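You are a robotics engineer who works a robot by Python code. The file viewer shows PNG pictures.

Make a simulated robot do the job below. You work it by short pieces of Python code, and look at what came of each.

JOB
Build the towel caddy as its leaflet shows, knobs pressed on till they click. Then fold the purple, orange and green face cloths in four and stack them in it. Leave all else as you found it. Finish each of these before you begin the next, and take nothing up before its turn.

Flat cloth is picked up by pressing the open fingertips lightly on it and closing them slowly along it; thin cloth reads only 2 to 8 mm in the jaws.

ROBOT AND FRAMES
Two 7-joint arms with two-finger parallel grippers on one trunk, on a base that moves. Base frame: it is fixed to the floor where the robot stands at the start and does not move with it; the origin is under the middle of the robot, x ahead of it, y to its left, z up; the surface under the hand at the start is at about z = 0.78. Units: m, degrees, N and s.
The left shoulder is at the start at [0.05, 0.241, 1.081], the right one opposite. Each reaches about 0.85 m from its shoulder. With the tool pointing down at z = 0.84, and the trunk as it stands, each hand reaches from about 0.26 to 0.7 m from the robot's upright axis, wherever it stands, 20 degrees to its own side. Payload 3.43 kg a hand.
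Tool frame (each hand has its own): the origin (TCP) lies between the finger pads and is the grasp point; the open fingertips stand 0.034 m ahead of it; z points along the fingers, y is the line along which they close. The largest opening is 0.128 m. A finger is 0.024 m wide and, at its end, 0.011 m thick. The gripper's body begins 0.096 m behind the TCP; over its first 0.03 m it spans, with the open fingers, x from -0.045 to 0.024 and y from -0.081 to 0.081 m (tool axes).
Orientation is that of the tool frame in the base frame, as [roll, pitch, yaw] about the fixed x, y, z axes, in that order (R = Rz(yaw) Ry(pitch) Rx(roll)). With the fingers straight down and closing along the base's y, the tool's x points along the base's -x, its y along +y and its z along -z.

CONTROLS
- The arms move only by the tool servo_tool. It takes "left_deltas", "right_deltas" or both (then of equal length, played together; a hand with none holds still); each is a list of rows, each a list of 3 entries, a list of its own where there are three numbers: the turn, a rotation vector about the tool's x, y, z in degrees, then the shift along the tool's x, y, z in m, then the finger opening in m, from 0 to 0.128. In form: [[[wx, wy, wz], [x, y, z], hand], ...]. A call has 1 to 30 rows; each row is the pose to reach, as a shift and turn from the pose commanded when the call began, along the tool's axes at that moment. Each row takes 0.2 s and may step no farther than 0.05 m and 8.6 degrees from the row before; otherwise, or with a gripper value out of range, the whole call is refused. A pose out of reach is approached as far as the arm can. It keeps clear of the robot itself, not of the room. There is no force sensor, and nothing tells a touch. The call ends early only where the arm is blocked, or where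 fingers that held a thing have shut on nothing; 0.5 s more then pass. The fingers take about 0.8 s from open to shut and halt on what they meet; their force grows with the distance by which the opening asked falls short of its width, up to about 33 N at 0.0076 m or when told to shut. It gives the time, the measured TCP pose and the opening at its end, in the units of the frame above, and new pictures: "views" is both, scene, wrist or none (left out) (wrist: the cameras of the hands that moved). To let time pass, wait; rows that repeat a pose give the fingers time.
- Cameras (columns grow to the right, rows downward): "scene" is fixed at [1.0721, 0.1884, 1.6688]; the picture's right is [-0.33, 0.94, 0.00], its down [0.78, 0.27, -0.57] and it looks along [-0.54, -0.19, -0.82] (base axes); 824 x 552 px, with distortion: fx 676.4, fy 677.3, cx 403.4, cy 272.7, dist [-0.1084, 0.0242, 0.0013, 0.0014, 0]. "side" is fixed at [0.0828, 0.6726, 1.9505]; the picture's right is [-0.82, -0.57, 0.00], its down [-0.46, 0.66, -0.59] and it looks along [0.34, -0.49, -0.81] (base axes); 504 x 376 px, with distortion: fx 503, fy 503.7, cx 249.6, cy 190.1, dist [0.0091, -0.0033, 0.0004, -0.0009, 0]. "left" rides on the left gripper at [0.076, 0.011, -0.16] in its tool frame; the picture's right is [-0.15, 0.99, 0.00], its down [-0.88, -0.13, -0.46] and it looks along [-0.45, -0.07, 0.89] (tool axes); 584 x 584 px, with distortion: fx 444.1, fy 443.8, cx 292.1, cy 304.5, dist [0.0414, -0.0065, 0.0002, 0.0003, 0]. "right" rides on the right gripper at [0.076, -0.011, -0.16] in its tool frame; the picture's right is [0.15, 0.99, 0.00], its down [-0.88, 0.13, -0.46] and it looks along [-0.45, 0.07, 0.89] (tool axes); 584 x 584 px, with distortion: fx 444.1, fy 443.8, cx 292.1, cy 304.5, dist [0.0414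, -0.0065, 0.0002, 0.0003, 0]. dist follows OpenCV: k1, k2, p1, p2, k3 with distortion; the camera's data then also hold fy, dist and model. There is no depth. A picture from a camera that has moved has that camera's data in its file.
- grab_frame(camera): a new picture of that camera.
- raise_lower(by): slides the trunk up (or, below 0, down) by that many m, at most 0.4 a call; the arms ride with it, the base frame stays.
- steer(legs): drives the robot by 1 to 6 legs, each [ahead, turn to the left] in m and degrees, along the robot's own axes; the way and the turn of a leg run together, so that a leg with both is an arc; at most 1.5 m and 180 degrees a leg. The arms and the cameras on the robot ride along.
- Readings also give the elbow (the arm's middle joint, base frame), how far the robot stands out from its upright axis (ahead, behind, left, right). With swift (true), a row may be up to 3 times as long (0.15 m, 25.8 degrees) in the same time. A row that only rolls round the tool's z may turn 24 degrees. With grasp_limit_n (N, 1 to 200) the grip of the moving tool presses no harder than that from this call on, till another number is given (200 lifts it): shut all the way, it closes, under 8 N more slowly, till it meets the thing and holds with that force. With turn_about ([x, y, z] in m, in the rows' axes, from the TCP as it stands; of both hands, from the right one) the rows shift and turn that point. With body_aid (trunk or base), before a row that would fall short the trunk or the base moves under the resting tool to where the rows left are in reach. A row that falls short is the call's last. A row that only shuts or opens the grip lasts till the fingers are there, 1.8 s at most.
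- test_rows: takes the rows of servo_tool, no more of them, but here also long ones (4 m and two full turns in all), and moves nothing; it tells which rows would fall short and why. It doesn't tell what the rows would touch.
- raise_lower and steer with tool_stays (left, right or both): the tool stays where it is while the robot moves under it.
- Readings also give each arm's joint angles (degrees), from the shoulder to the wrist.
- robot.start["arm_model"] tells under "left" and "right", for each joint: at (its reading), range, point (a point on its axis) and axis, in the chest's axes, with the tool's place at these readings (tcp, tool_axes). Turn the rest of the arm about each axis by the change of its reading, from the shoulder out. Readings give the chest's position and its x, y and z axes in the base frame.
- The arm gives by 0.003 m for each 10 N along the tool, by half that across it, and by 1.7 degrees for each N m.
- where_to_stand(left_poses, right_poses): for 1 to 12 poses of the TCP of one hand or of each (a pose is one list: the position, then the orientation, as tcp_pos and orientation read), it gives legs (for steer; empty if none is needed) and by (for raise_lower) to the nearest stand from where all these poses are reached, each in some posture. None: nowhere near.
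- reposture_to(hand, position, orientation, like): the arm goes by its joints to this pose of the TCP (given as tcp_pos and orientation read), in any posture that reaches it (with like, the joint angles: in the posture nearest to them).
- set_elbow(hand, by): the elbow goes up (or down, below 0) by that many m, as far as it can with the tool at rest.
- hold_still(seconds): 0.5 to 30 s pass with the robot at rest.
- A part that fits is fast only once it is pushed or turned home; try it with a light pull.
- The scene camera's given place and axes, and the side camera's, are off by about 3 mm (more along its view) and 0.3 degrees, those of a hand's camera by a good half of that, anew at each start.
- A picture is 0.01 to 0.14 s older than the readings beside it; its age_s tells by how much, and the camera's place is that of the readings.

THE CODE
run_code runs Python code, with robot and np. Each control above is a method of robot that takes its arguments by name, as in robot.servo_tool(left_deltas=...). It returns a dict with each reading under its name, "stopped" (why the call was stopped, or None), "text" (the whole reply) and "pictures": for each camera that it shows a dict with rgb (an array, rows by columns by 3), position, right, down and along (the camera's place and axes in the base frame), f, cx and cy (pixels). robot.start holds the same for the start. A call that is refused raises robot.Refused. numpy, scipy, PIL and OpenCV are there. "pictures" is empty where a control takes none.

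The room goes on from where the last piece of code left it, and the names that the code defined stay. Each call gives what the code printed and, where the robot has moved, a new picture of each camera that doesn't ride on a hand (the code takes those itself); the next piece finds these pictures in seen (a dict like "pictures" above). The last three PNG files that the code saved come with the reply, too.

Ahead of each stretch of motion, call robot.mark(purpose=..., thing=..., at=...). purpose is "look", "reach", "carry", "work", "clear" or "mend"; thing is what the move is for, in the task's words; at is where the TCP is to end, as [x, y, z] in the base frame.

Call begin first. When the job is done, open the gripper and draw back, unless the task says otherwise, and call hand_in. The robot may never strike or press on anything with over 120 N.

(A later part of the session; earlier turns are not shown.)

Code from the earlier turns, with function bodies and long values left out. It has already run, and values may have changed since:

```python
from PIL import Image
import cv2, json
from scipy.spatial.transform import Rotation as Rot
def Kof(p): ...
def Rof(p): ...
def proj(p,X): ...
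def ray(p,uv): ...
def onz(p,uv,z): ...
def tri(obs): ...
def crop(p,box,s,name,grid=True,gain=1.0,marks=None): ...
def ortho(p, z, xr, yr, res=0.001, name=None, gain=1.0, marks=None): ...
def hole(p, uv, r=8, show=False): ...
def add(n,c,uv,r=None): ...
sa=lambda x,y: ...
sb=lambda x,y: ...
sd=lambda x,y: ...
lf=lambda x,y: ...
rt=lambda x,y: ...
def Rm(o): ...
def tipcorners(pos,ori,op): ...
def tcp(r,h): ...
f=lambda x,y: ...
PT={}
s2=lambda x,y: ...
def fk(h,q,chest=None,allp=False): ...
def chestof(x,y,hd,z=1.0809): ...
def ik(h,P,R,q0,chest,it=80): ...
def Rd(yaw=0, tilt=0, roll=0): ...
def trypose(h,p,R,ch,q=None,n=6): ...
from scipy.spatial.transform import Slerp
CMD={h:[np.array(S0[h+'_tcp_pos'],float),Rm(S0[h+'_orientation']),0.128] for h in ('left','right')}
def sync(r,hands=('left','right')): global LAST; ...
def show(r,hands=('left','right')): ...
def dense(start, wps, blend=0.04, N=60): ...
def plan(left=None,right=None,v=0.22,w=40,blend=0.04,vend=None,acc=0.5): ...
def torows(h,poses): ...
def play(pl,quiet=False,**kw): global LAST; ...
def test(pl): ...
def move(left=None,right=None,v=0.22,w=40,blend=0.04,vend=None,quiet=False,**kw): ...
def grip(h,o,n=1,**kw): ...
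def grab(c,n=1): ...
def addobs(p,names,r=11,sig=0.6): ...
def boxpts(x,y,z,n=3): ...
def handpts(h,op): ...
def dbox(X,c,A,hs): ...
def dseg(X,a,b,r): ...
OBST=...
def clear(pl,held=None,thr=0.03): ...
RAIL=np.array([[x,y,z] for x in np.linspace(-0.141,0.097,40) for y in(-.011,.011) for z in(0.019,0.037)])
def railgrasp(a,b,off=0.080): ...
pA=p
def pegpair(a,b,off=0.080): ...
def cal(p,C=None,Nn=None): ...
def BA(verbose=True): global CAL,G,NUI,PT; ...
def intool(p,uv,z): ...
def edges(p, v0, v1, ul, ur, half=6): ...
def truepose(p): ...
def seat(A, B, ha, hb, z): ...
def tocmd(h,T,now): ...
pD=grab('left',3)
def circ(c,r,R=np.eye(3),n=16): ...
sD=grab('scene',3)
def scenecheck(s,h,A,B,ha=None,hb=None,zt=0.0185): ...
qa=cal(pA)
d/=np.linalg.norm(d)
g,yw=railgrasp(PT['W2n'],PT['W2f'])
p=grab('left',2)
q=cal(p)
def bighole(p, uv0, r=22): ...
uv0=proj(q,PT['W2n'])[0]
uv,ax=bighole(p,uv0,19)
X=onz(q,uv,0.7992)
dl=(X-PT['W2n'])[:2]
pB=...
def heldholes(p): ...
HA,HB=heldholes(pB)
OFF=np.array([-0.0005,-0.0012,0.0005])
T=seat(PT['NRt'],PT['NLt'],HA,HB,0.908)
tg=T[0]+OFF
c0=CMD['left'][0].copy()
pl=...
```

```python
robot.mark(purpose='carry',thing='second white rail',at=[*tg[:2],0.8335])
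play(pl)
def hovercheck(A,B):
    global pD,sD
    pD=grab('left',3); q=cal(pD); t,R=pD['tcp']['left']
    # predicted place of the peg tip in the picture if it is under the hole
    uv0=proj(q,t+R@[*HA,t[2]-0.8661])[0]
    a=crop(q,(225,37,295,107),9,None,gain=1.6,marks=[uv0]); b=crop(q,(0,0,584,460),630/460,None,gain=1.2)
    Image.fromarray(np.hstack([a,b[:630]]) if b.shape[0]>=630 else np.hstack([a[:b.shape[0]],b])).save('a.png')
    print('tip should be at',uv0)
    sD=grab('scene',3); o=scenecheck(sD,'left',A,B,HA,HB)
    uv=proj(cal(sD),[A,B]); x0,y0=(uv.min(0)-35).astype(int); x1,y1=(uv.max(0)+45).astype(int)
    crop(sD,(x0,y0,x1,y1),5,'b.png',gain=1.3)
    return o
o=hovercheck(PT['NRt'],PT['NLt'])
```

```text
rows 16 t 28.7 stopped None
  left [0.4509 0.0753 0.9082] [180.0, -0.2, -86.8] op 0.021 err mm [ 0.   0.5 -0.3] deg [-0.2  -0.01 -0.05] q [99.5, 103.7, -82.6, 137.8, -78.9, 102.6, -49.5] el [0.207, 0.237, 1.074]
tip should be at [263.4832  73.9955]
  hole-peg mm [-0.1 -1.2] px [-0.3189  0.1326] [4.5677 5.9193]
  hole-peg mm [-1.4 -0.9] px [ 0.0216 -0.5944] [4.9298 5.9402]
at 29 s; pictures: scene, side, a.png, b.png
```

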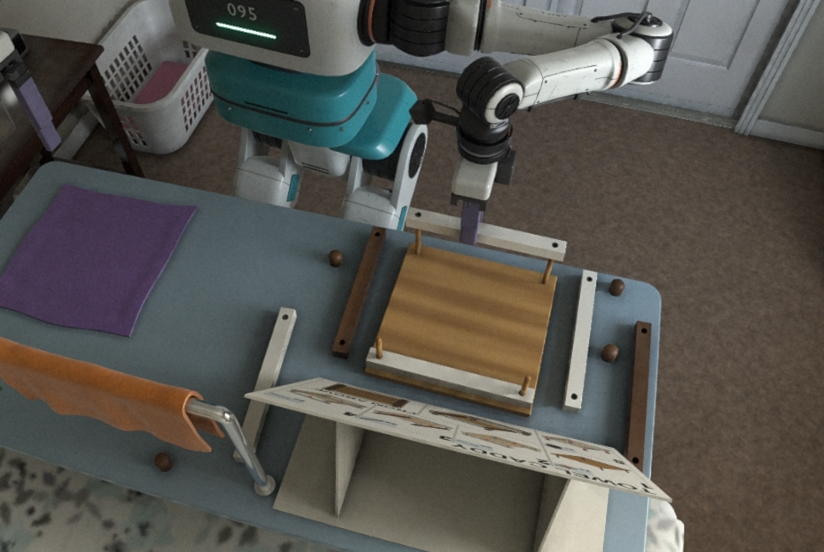

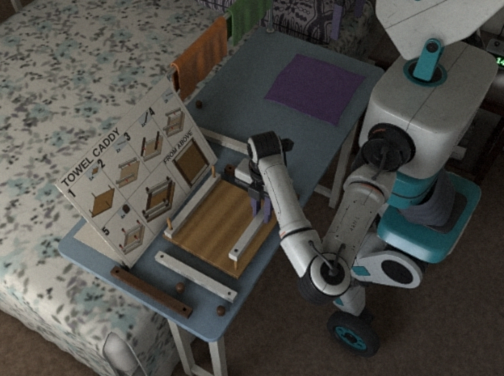

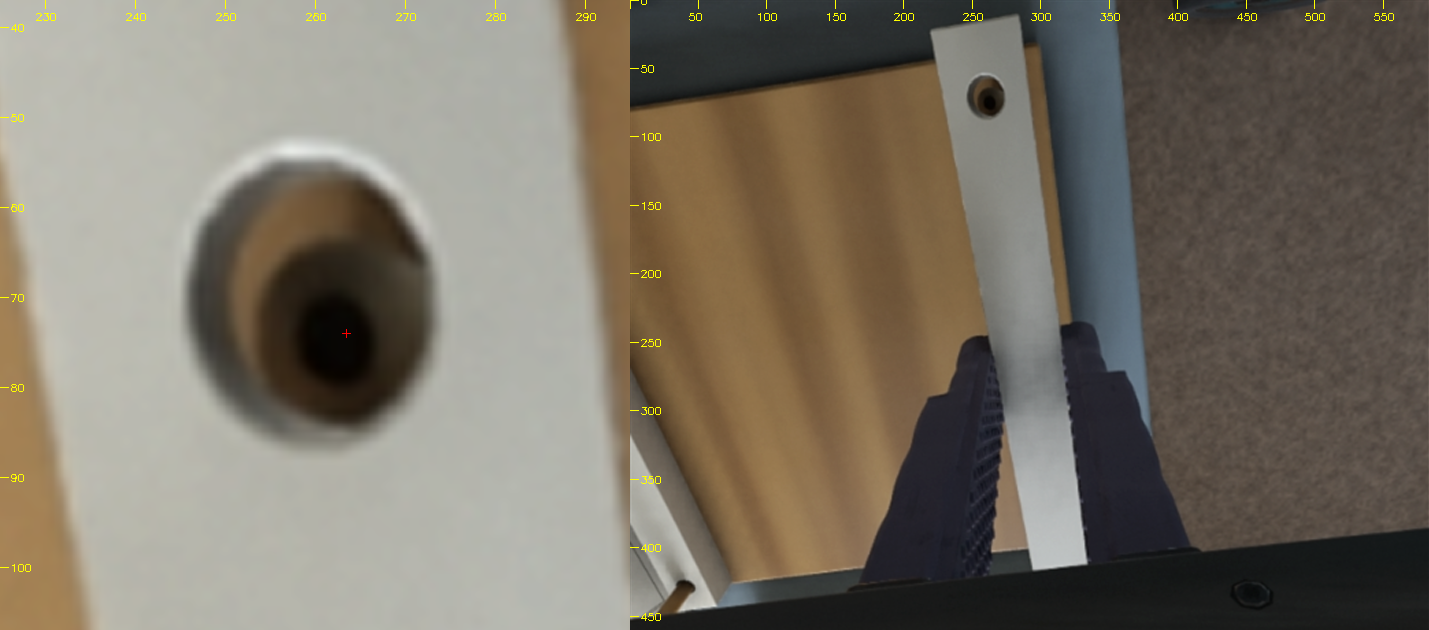

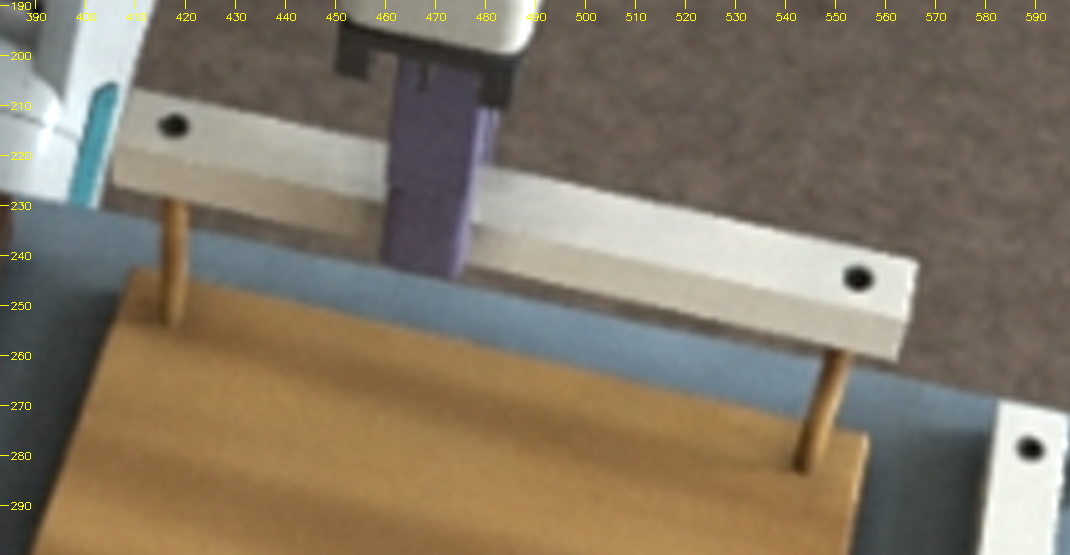

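```python
def seatrail(dxy,dyaw,z):
    c0=CMD['left'][0]+[*dxy,0]; R=Rot.from_euler('z',dyaw,degrees=True).as_matrix()@CMD['left'][1]
    r=move(left=[(c0-[0,0,0.003],R,None),(c0-[0,0,0.016],None,None),(np.r_[c0[:2],z],None,None)],v=[0.03,0.03,0.08],blend=0)
    return r['left_tcp_pos'][2]
z=seatrail((0.0005,0.0012),-0.2,0.8325)
pE=grab('left',2); crop(pE,(0,0,584,460),1.5,'a.png',gain=1.2)
if z<0.8355:
    c0=CMD['left'][0].copy(); robot.mark(purpose='clear',thing='second white rail',at=[*c0[:2],0.92])
    play({'left':[(c0+[0,0,0.001],CMD['left'][1],0.04)]*2},quiet=True)
    g,yw=railgrasp(PT['B1n'],PT['B1f']); print(g,yw)
    pl=plan(left=[(np.r_[c0[:2],0.925],None,None),((0.49,-0.02,0.93),Rd(45),None),((*g,0.90),Rd(yw),None),((*g,0.84),None,None)],v=[0.2,0.22,0.22,0.15],blend=[0.03,0.06,0.025])
    clear(pl); test(pl)
```

```text
rows 7 t 30.3 stopped None
  left [0.4515 0.0766 0.8335] [180.0, -0.2, -86.8] op 0.021 err mm [0.1 0.6 1. ] deg [-0.2  -0.01  0.15] q [90.1, 105.6, -92.8, 139.1, -91.9, 88.1, -51.3] el [0.196, 0.235, 1.079]
[ 0.5244 -0.068 ] 5.788502900320634
left clearances {('fing', 'pegs'): (0.025, 9), ('fing', 'table'): (0.025, 16)}
rows 17 every row is in reach
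at 31 s; pictures: scene, side, a.png
```

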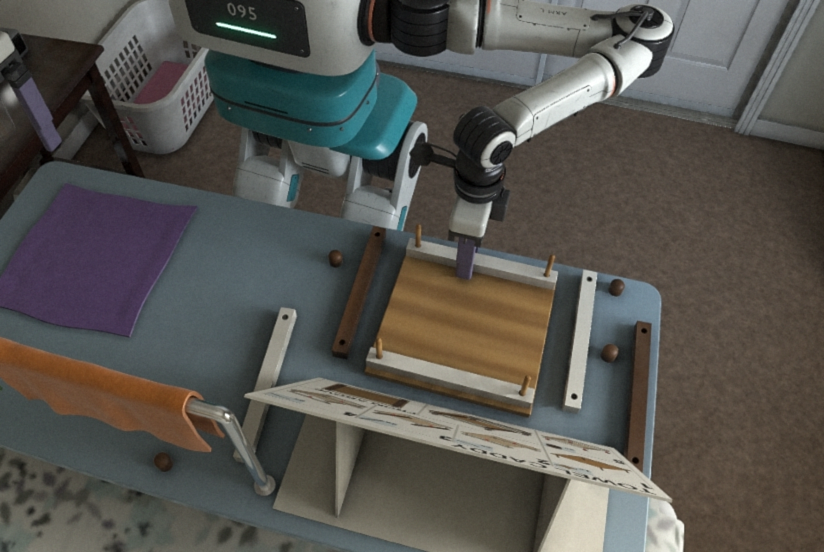

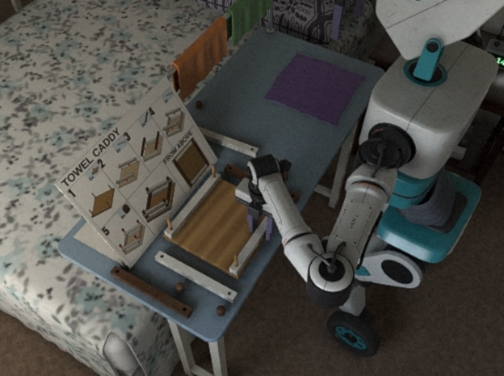

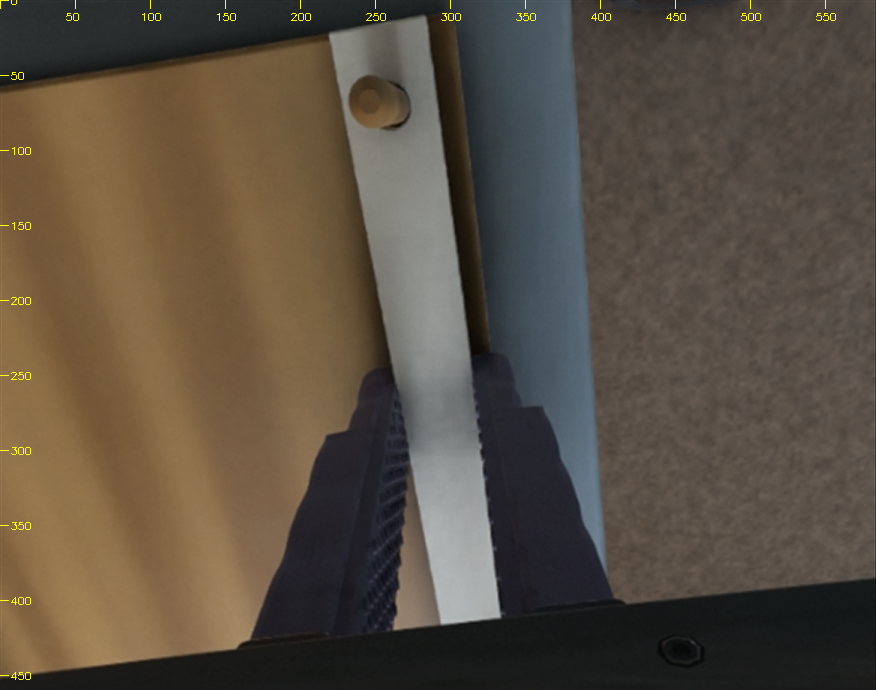

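```python
pl=plan(left=[(np.r_[c0[:2],0.925],None,None),((0.49,-0.02,0.93),Rd(45),None),((*g,0.90),Rd(yw),None),((*g,0.818),None,None)],v=[0.2,0.22,0.22,0.15],blend=[0.03,0.06,0.025])
clear(pl)
robot.mark(purpose='reach',thing='brown rail',at=[*g,0.818])
play(pl); grip('left',0.0)
pB=grab('left',2); crop(pB,(0,0,584,460),1.5,'c.png',gain=1.6)
uvh,ax=bighole(pB,(260.5,72)); print(uvh,ax)
HA,HB=heldholes(pB); print(HA,HB)
assert abs(HA[0]-0.08)<0.003 and abs(HA[1])<0.002
T=seat(PT['NRt'],PT['FRt'],HA,HB,0.908); tg=T[0]+[0,-0.0003,0.0005]; print(tg)
c0=CMD['left'][0].copy()
pl=plan(left=[(np.r_[c0[:2],0.925],None,None),(tg+[0,0,0.022],T[1],None),(tg,None,None)],v=[0.18,0.18,0.08],blend=[0.03,0.018])
clear(pl,RAIL)
robot.mark(purpose='carry',thing='brown rail',at=[*tg[:2],0.851])
play(pl)
o=hovercheck(PT['NRt'],PT['FRt'])
```

```text
left clearances {('fing', 'pegs'): (0.025, 9), ('fing', 'table'): (0.003, 16)}
rows 17 t 34.9 stopped None
  left [ 0.5245 -0.0681  0.817 ] [-179.9, 0.0, -174.2] op 0.0399 err mm [ 0.1 -0.1 -1. ] deg [-0.1  -0.01  0.01] q [83.6, 67.6, -89.4, 133.8, -95.5, 87.7, -105.9] el [0.395, 0.204, 1.066]
rows 1 t 35.6 stopped None
  left [ 0.5244 -0.068   0.8179] [-179.9, 0.0, -174.2] op 0.021 err mm [ 0.  -0.  -0.1] deg [-0.1  -0.01  0.01] q [83.7, 67.6, -89.4, 133.9, -95.3, 87.8, -105.9] el [0.395, 0.204, 1.067]
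[261.8476  71.0135] [27.6333 31.1115]
[0.0796 0.0006] [-0.1245 -0.0004]
[0.5352 0.     0.9085]
left clearances {('fing', 'table'): (0.012, 0), ('held', 'pegs'): (0.01, 6), ('held', 'table'): (0.009, 0)}
rows 7 t 37.6 stopped None
  left [0.536  0.0004 0.9085] [-179.9, -0.1, -176.6] op 0.021 err mm [0.8 0.4 0. ] deg [-0.11  0.09  0.15] q [94.5, 77.9, -81.2, 128.3, -80.9, 99.7, -123.4] el [0.344, 0.225, 1.091]
tip should be at [265.5098  71.3443]
  hole-peg mm [ 1.2 -2. ] px [-1.2877 -0.0865] [ 9.183  13.5488]
  hole-peg mm [-0.1  1.7] px [ 1.1284 -0.1817] [6.2213 6.9329]
at 38 s; pictures: scene, side, c.png, a.png, b.png
```

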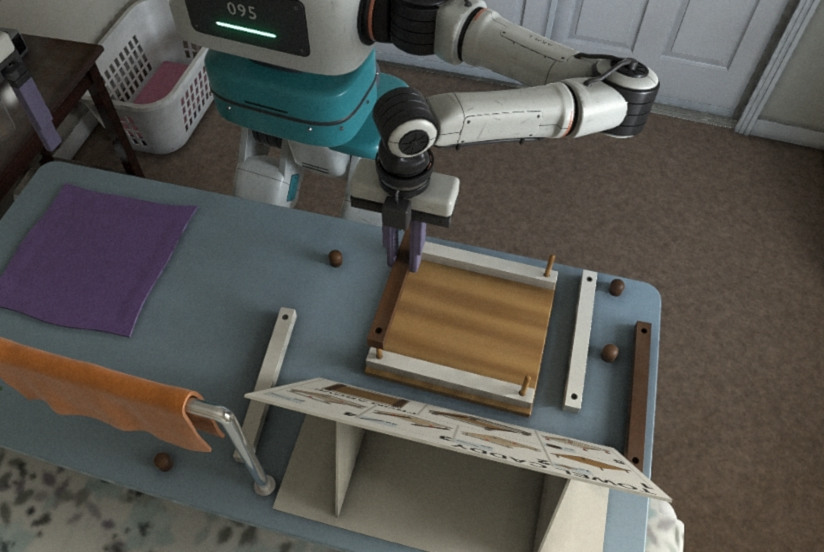

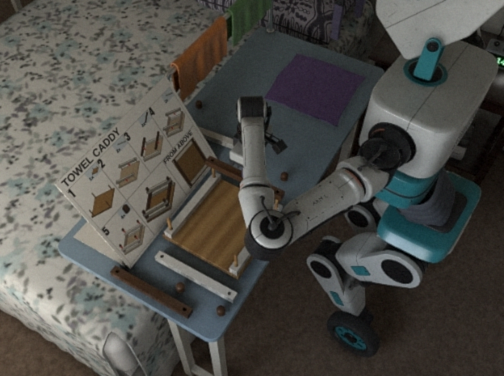

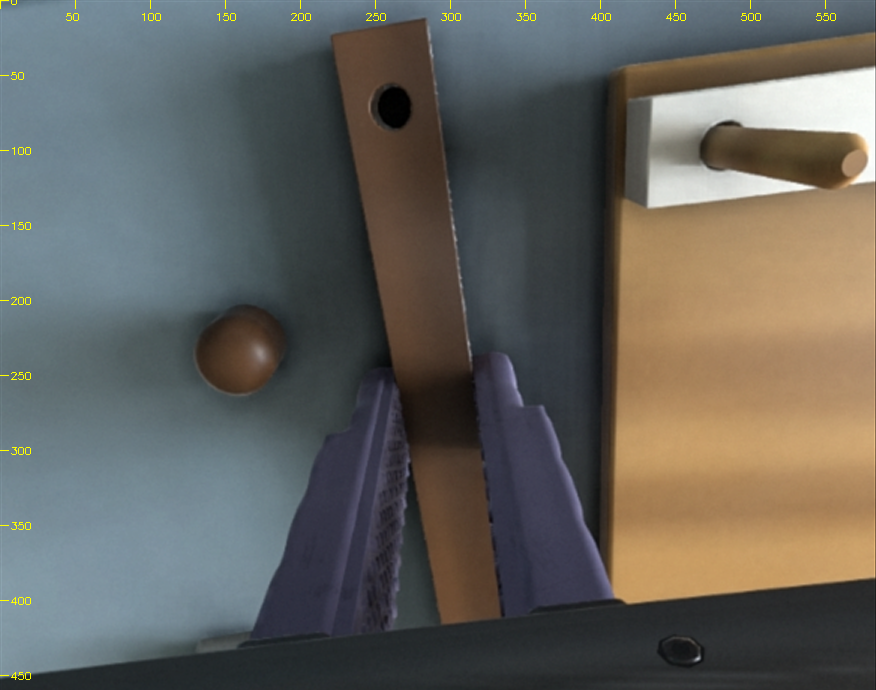

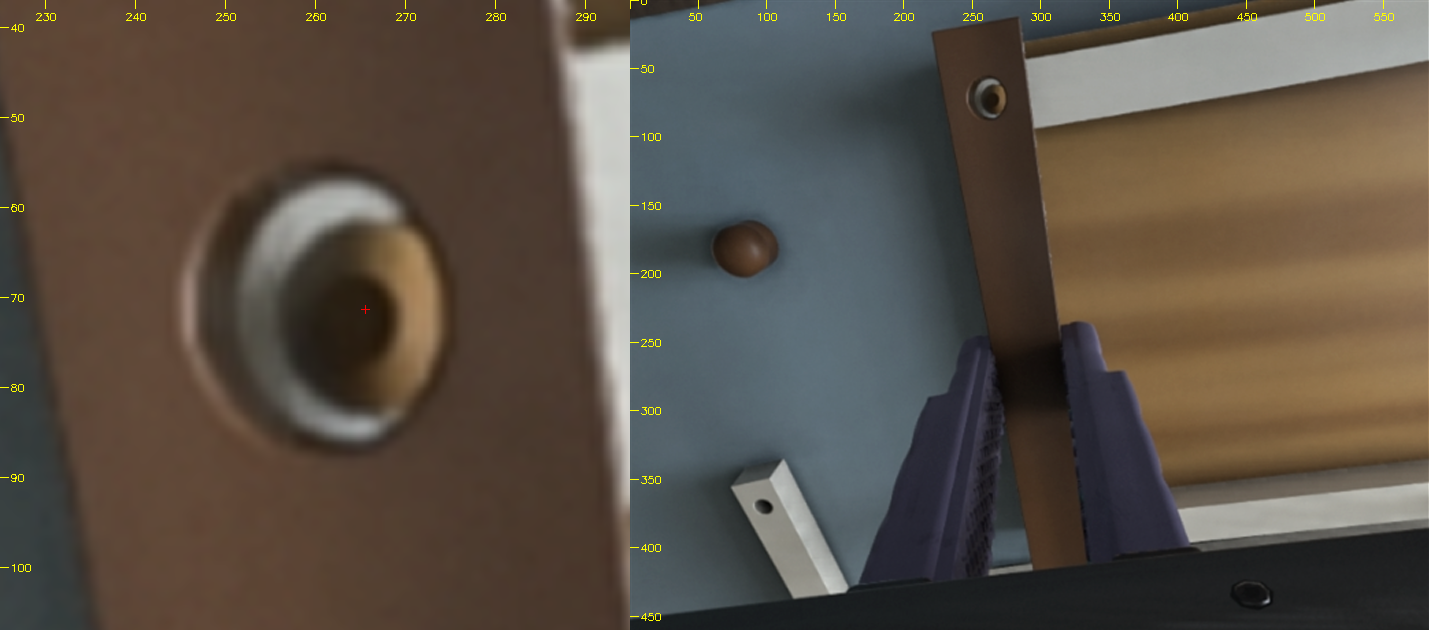

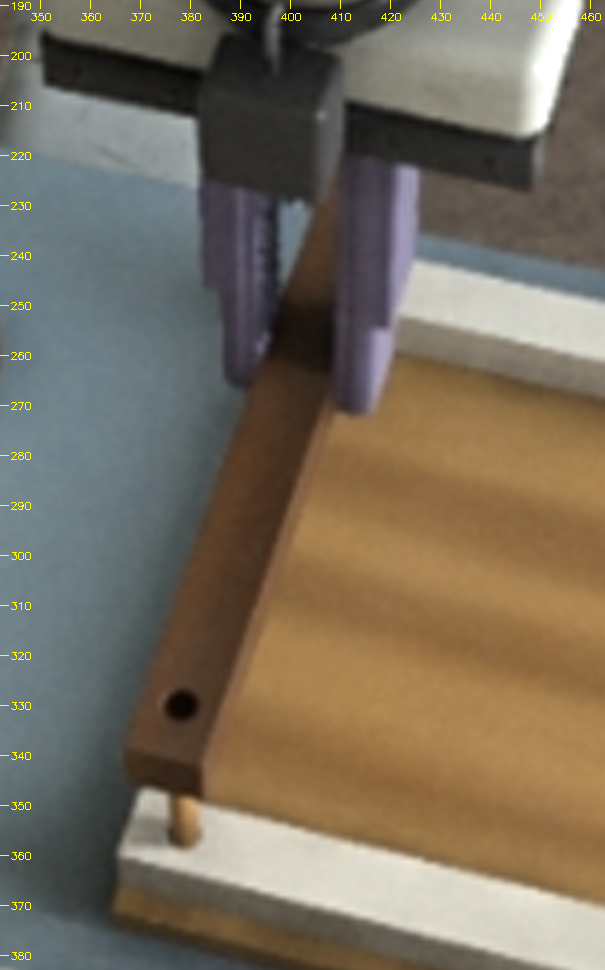

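```python
z=seatrail((0.0,-0.0006),-0.4,0.8505)
pE=grab('left',2); crop(pE,(0,0,584,460),1.5,'a.png',gain=1.2)
if z<0.8545:
    c0=CMD['left'][0].copy(); robot.mark(purpose='clear',thing='brown rail',at=[*c0[:2],0.92])
    play({'left':[(c0+[0,0,0.001],CMD['left'][1],0.04)]*2},quiet=True)
    g,yw=railgrasp(PT['B2f'],PT['B2n']); print(g,yw)
    pl=plan(left=[(np.r_[c0[:2],0.925],None,None),((0.555,0.17,0.94),Rd(94),None),((*g,0.91),Rd(yw),None),((*g,0.818),None,None)],v=[0.2,0.22,0.22,0.15],blend=[0.025,0.06,0.025])
    clear(pl); test(pl)
```

```text
rows 6 t 39.2 stopped None
  left [0.5355 0.     0.8537] [-179.9, -0.1, -177.0] op 0.021 err mm [0.3 0.6 3.2] deg [-0.1   0.09  0.15] q [87.1, 79.0, -85.2, 129.7, -89.0, 91.8, -124.3] el [0.339, 0.227, 1.079]
[0.6072 0.3713] -175.20415695871634
left clearances {('fing', 'table'): (0.003, 28)}
rows 29 left hand would fall short: row 26 (row 26: joint 7 at its end (1 is at the shoulder); short by 0.012 m and 206.0 degrees; another posture of the arm reaches the last pose; with body_aid the robot looks for a place from which the rows are in reach)
at 40 s; pictures: scene, side, a.png
```

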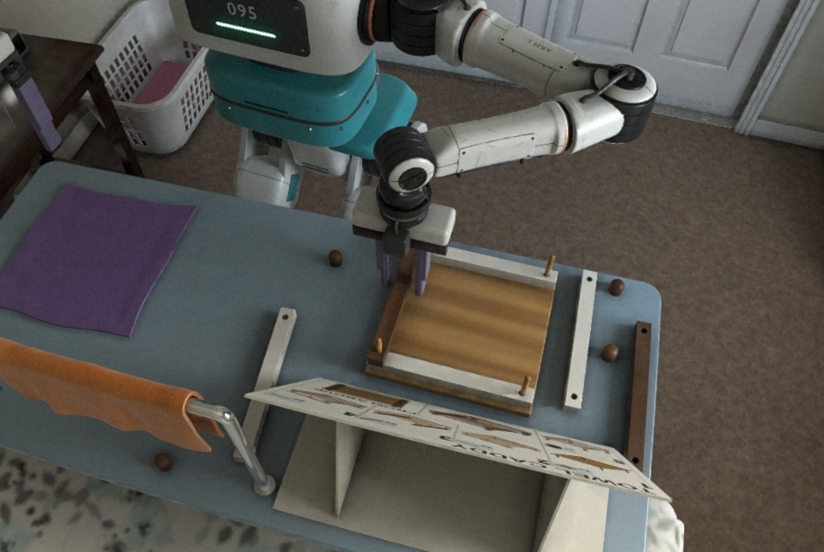

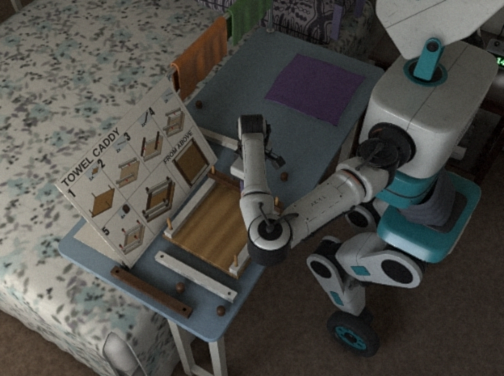

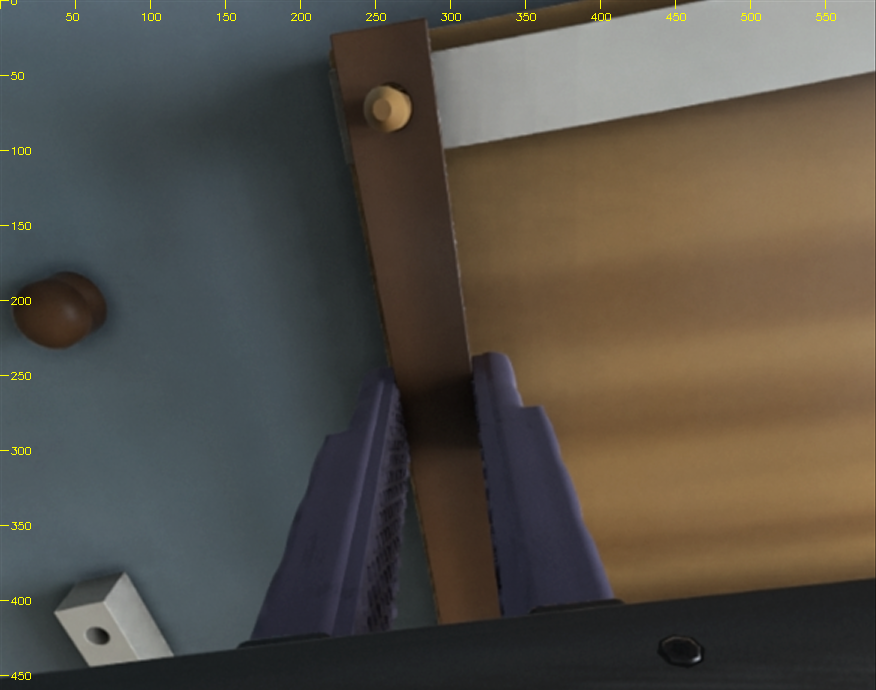

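```python
def torows(h,poses):
    p0,R0,_=CMD[h]; out=[]; prev=np.zeros(3)
    for p,R,o in poses:
        rv=np.degrees(Rot.from_matrix(R0.T@R).as_rotvec()); a=np.linalg.norm(rv)
        if a>90:
            alt=rv*(a-360)/a
            if np.linalg.norm(alt-prev)<np.linalg.norm(rv-prev): rv=alt
        prev=rv; out.append([rv.round(4).tolist(),(R0.T@(p-p0)).round(6).tolist(),round(float(np.clip(o,0,0.128)),5)])
    return out
pl=plan(left=[(np.r_[c0[:2],0.92],Rd(8),None),((0.555,0.17,0.94),Rd(96),None),((*g,0.90),Rd(yw-3),None),((*g,0.818),Rd(yw),None)],v=[0.2,0.22,0.22,0.15],w=42,blend=[0.025,0.06,0.025])
clear(pl); r=test(pl)
```

```text
left clearances {('fing', 'table'): (0.003, 25)}
rows 26 every row is in reach
at 40 s; pictures: scene, side
```

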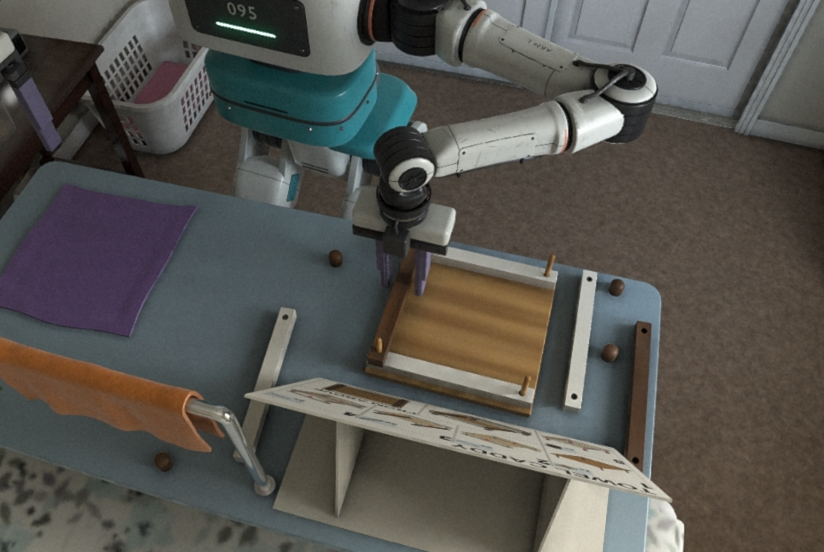

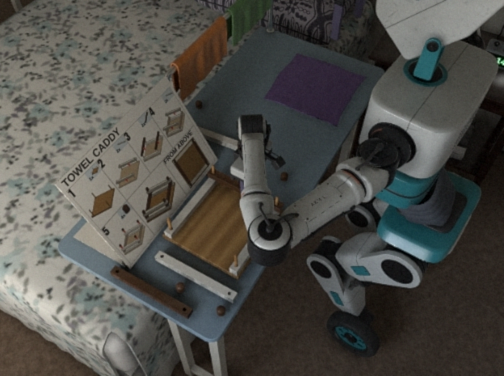

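```python
RAIL=np.array([[x,y,z] for x in np.linspace(-0.141,0.097,120) for y in(-.011,0,.011) for z in(0.0185,0.0385)])
def clear(pl,held=None,thr=0.03):
    res={}
    for h,ps in pl.items():
        best={}; prev=CMD[h]
        for i,(p,R,o) in enumerate(ps):
            for s in (0.33,0.66,1):
                pp=prev[0]+(p-prev[0])*s; RR=Slerp([0,1],Rot.from_matrix([prev[1],R]))(s).as_matrix()
                parts=handpts(h,o if held is None else 0.022)
                if held is not None: parts['held']=held
                for k,X in parts.items():
                    W=pp+X@RR.T
                    for n,f in OBST.items():
                        d=f(W).min()
                        if d<best.get((k,n),(9,))[0]: best[(k,n)]=(round(float(d),3),i)
            prev=(p,R,o)
        print(h,'clearances',{k:v for k,v in best.items() if v[0]<thr}); res.update({(h,)+k:v[0] for k,v in best.items()})
    return min(v for k,v in res.items() if k[2] in('leaf','cloths','posts'))
robot.mark(purpose='reach',thing='second brown rail',at=[*g,0.818])
play(pl); grip('left',0.0)
pB=grab('left',2); crop(pB,(0,0,584,460),1.5,'c.png',gain=1.6)
uvh,ax=bighole(pB,(260.5,72)); print(uvh,ax)
HA,HB=heldholes(pB); print(HA,HB)
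assert abs(HA[0]-0.08)<0.004 and abs(HA[1])<0.002
HB=HB+[0,0.0005]
T=seat(PT['FLt'],PT['NLt'],HA,HB,0.91); tg=T[0]+[0,-0.0008,0.0005]; print(tg)
c0=CMD['left'][0].copy()
pl=plan(left=[(c0+[-0.005,0,0.04],None,None),((0.578,0.33,0.93),None,None),(tg+[0,0,0.022],T[1],None),(tg,None,None)],v=[0.15,0.2,0.2,0.08],blend=[0.02,0.04,0.018])
assert clear(pl,RAIL)>0.012
robot.mark(purpose='carry',thing='second brown rail',at=[*tg[:2],0.853])
play(pl)
o=hovercheck(PT['FLt'],PT['NLt'])
```

```text
rows 26 t 45.6 stopped None
  left [0.6076 0.3712 0.8168] [179.8, 0.2, 4.6] op 0.0399 err mm [ 0.4 -0.1 -1.2] deg [-0.22  0.18 -0.2 ] q [82.9, 77.2, -86.5, 49.7, -88.9, 86.6, -21.0] el [0.347, 0.224, 1.072]
rows 1 t 46.4 stopped None
  left [0.6076 0.3711 0.817 ] [179.9, 0.2, 4.6] op 0.021 err mm [ 0.4 -0.2 -1. ] deg [-0.12  0.19 -0.2 ] q [82.9, 77.3, -86.5, 49.8, -88.9, 86.6, -21.0] el [0.347, 0.224, 1.072]
[257.9466  72.1574] [28.2172 32.6362]
[0.0798 0.0009] [-0.1243 -0.0001]
[0.5691 0.2066 0.9105]
left clearances {('fing', 'table'): (0.009, 0), ('held', 'leaf'): (0.006, 2), ('held', 'pegs'): (0.006, 8), ('held', 'table'): (0.004, 0)}
Traceback (most recent call last):
  File "code29", line 30, in <module>
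    assert clear(pl,RAIL)>0.012
           ^^^^^^^^^^^^^^^^^^^^
AssertionError
at 46 s; pictures: scene, side, c.png
```

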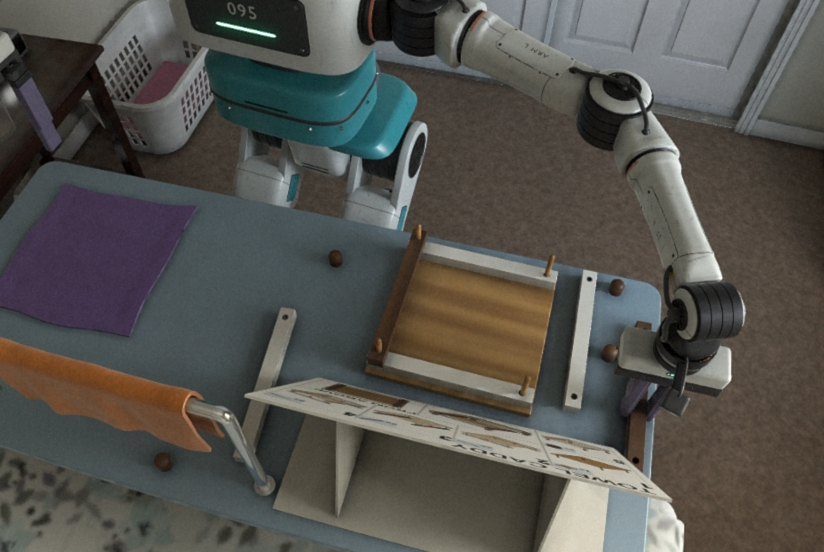

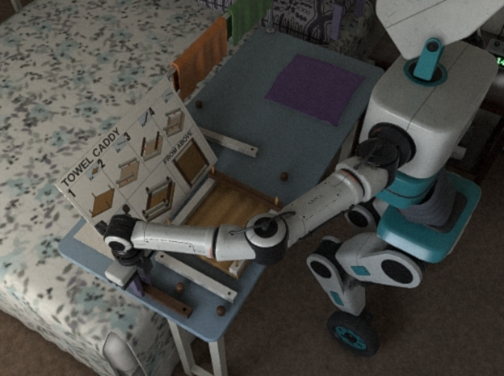

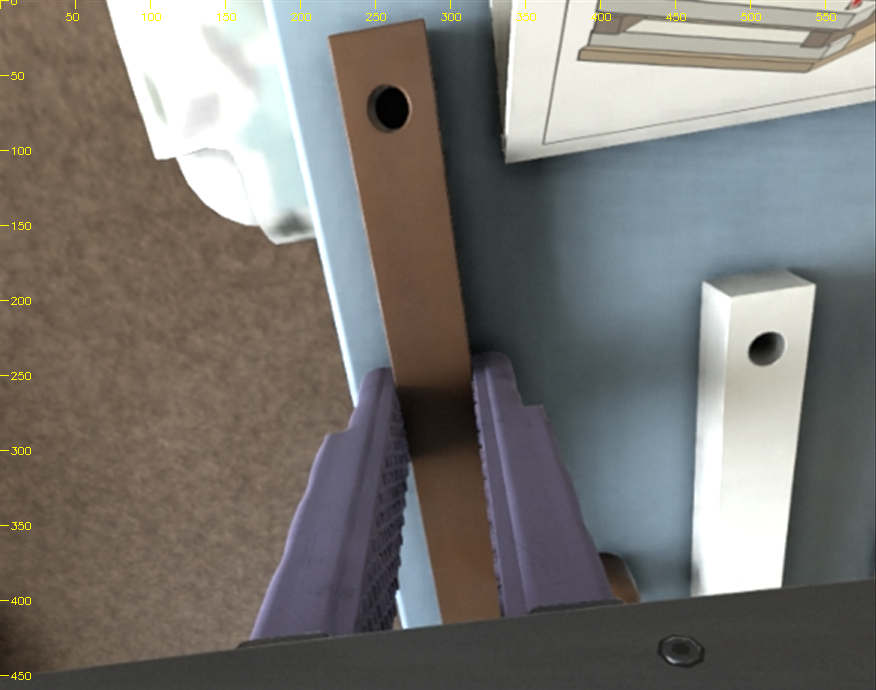

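```python
pl=plan(left=[(c0+[-0.012,0.001,0.04],None,None),((0.572,0.355,0.925),None,None),(tg+[0,0,0.024],T[1],None),(tg,None,None)],v=[0.15,0.2,0.2,0.08],blend=[0.02,0.04,0.018])
assert clear(pl,RAIL)>0.011
robot.mark(purpose='carry',thing='second brown rail',at=[*tg[:2],0.853])
play(pl)
o=hovercheck(PT['FLt'],PT['NLt'])
```

```text
left clearances {('fing', 'table'): (0.009, 0), ('held', 'leaf'): (0.013, 0), ('held', 'pegs'): (0.006, 8), ('held', 'table'): (0.005, 0)}
rows 9 t 48.6 stopped None
  left [0.5692 0.2071 0.91  ] [179.9, 0.1, 3.2] op 0.021 err mm [ 0.1  0.5 -0.5] deg [-0.11  0.09  0.07] q [89.4, 90.6, -77.7, 98.5, -88.1, 101.6, 13.2] el [0.277, 0.239, 1.085]
tip should be at [262.2492  72.2843]
  hole-peg mm [-1.5  1.8] px [ 1.7788 -0.6059] [6.4557 6.765 ]
  hole-peg mm [ 3.5 -4. ] px [-2.9293  1.1836] [ 7.7681 11.4883]
at 49 s; pictures: scene, side, a.png, b.png
```

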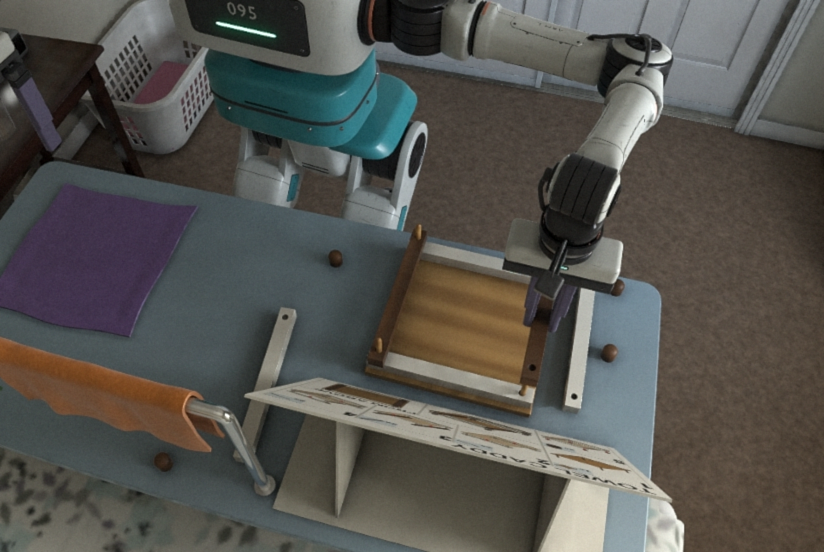

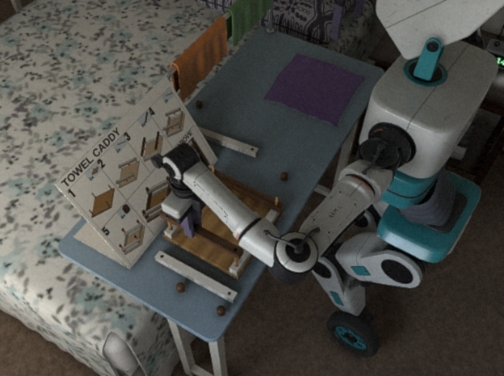

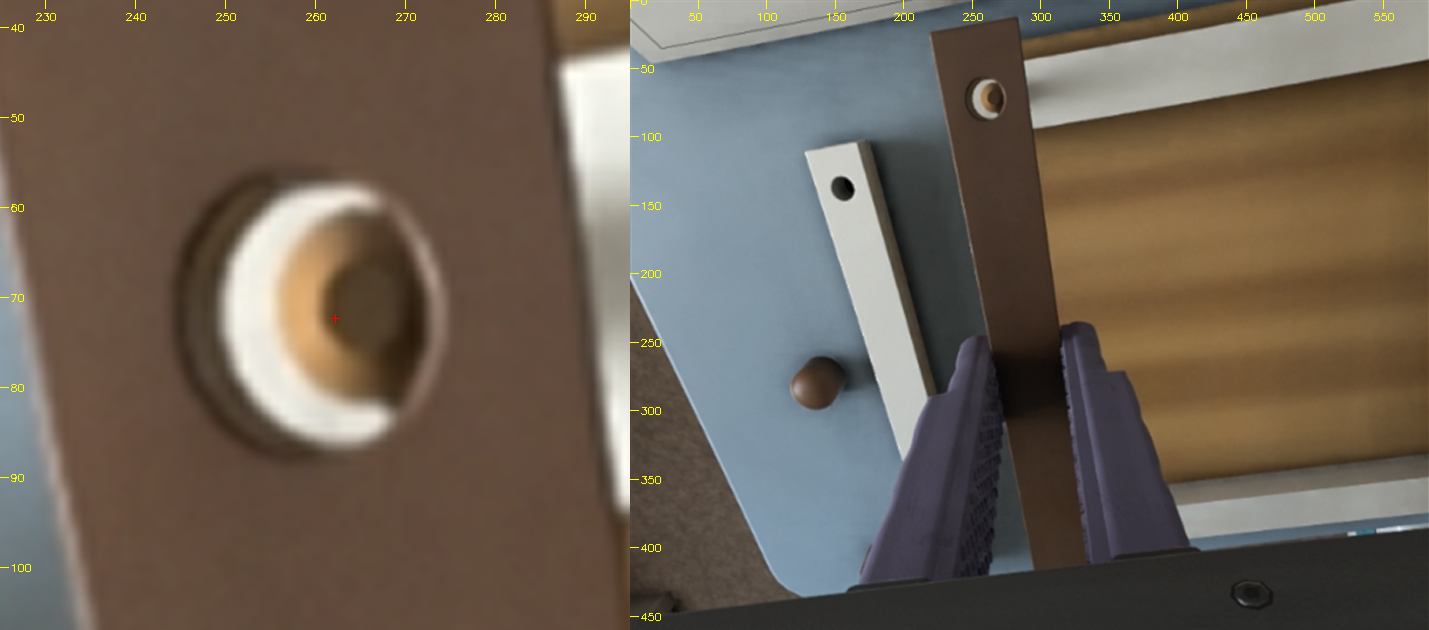

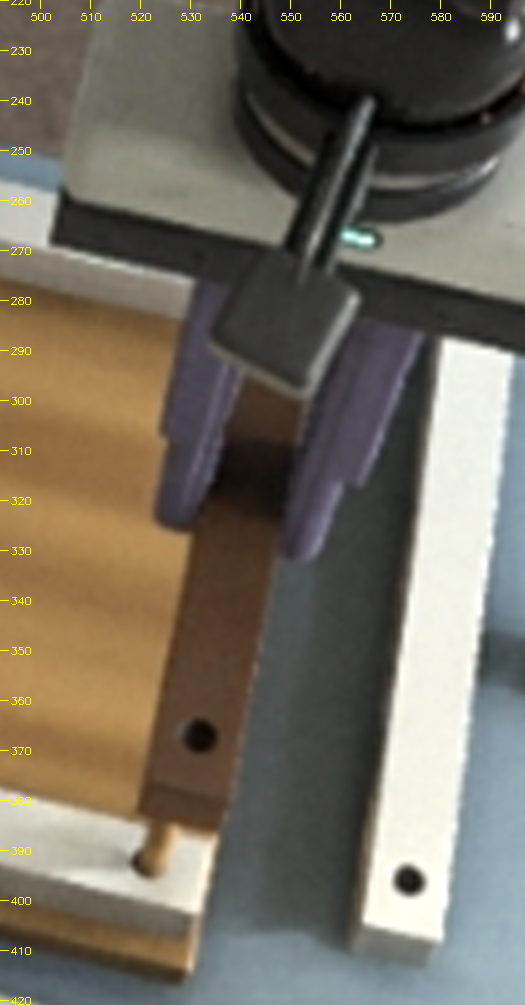

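```python
z=seatrail((0.0005,-0.0011),-0.15,0.853)
pE=grab('left',2); crop(pE,(0,0,584,460),1.5,'a.png',gain=1.2)
if z<0.856:
    c0=CMD['left'][0].copy(); robot.mark(purpose='clear',thing='second brown rail',at=[*c0[:2],0.90])
    play({'left':[(c0+[0,0,0.0005],CMD['left'][1],0.036)]*2},quiet=True)
    g,yw=railgrasp(PT['W0f'],PT['W0n']); print(g,yw)
    pl=plan(left=[(np.r_[c0[:2],0.895],None,None),((*g,0.893),Rd(yw),None),((*g,0.818),None,None)],v=[0.15,0.18,0.12],blend=[0.015,0.02])
    clear(pl); test(pl)
```

```text
rows 6 t 50.2 stopped None
  left [0.5699 0.2059 0.8529] [-180.0, 0.1, 3.0] op 0.021 err mm [ 0.3  0.4 -0.1] deg [-0.01  0.1   0.02] q [83.2, 91.6, -82.0, 99.8, -89.6, 91.2, 13.2] el [0.2719, 0.239, 1.083]
[0.5422 0.2751] -175.64557284089918
left clearances {('fing', 'table'): (0.003, 6)}
rows 7 every row is in reach
at 51 s; pictures: scene, side, a.png
```

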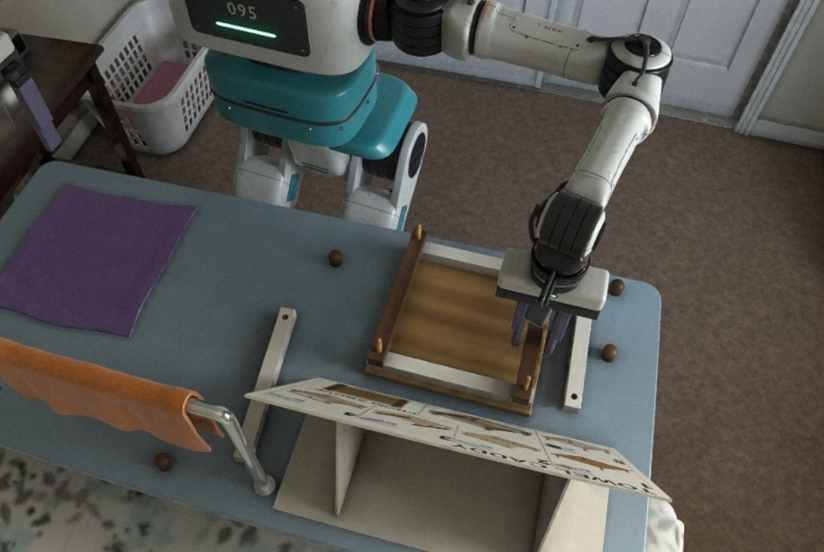

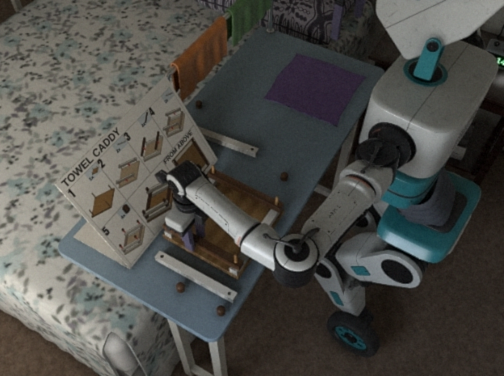

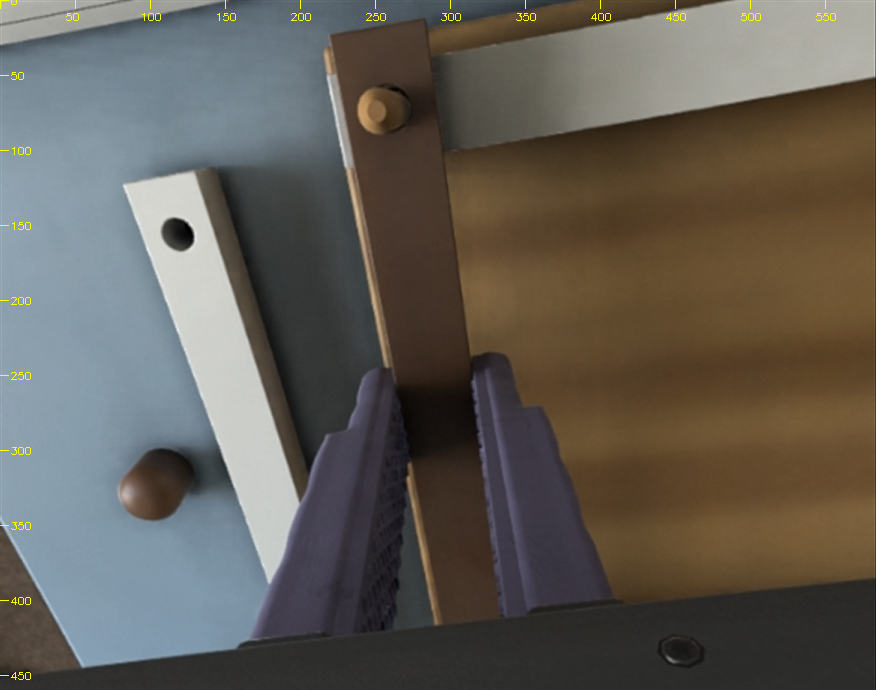

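```python
pl=plan(left=[(np.r_[c0[:2],0.895],None,None),((*(g+[0,-0.0008]),0.893),Rd(yw),0.032),((*(g+[0,-0.0008]),0.818),None,None)],v=[0.15,0.18,0.12],blend=[0.015,0.02])
robot.mark(purpose='reach',thing='third white rail',at=[*g,0.818])
play(pl); grip('left',0.0)
pB=grab('left',2); crop(pB,(0,0,584,460),1.5,'c.png',gain=1.2)
uvh,ax=bighole(pB,(260.5,72)); print(uvh,ax)
HA,HB=heldholes(pB); print(HA,HB)
assert abs(HA[0]-0.08)<0.004 and abs(HA[1])<0.002
HA[1]=0.0005; HB=HA+[-0.2041,-0.0005]
T=seat(PT['NRt'],PT['NLt'],HA,HB,0.91); tg=T[0]+[0,-0.0008,0.0005]; print(tg)
c0=CMD['left'][0].copy()
pl=plan(left=[(np.r_[c0[:2],0.935],None,None),(tg+[0,0,0.028],T[1],None),(tg,None,None)],v=[0.18,0.22,0.08],blend=[0.025,0.02])
assert clear(pl,RAIL)>0.012
r=test(pl); assert 'every row' in r['text']
robot.mark(purpose='carry',thing='third white rail',at=[*tg[:2],0.873])
play(pl)
o=hovercheck(PT['NRt'],PT['NLt'])
```

```text
rows 7 t 52.7 stopped None
  left [0.5423 0.2747 0.8175] [180.0, 0.1, 4.4] op 0.033 err mm [ 0.1  0.4 -0.5] deg [-0.01  0.1   0.05] q [77.6, 96.5, -84.1, 91.7, -88.8, 83.7, 1.6] el [0.246, 0.24, 1.087]
rows 1 t 53.4 stopped None
  left [0.5423 0.2745 0.8173] [180.0, 0.1, 4.3] op 0.021 err mm [ 0.1  0.2 -0.7] deg [-0.01  0.1  -0.05] q [77.6, 96.5, -84.1, 91.7, -88.8, 83.7, 1.6] el [0.246, 0.24, 1.087]
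[258.9036  70.6417] [28.1418 32.3776]
[0.0802 0.0012] [-0.1239  0.0002]
[0.4518 0.0757 0.9105]
left clearances {('fing', 'table'): (0.009, 0), ('held', 'pegs'): (0.006, 17), ('held', 'table'): (0.005, 0)}
rows 18 every row is in reach
rows 18 t 57.5 stopped None
  left [0.4515 0.0758 0.9104] [-180.0, -0.3, -86.7] op 0.021 err mm [-0.3  0.1 -0.1] deg [-0.3  -0.02  0.19] q [91.2, 103.9, -75.2, 137.5, -78.0, 100.8, -49.9] el [0.204, 0.237, 1.085]
tip should be at [264.304   72.7155]
  hole-peg mm [-0.  -0.4] px [0.2176 0.081 ] [4.7901 5.6503]
  hole-peg mm [-0.7 -0.3] px [0.3098 0.1171] [4.8299 5.916 ]
at 57 s; pictures: scene, side, c.png, a.png, b.png
```

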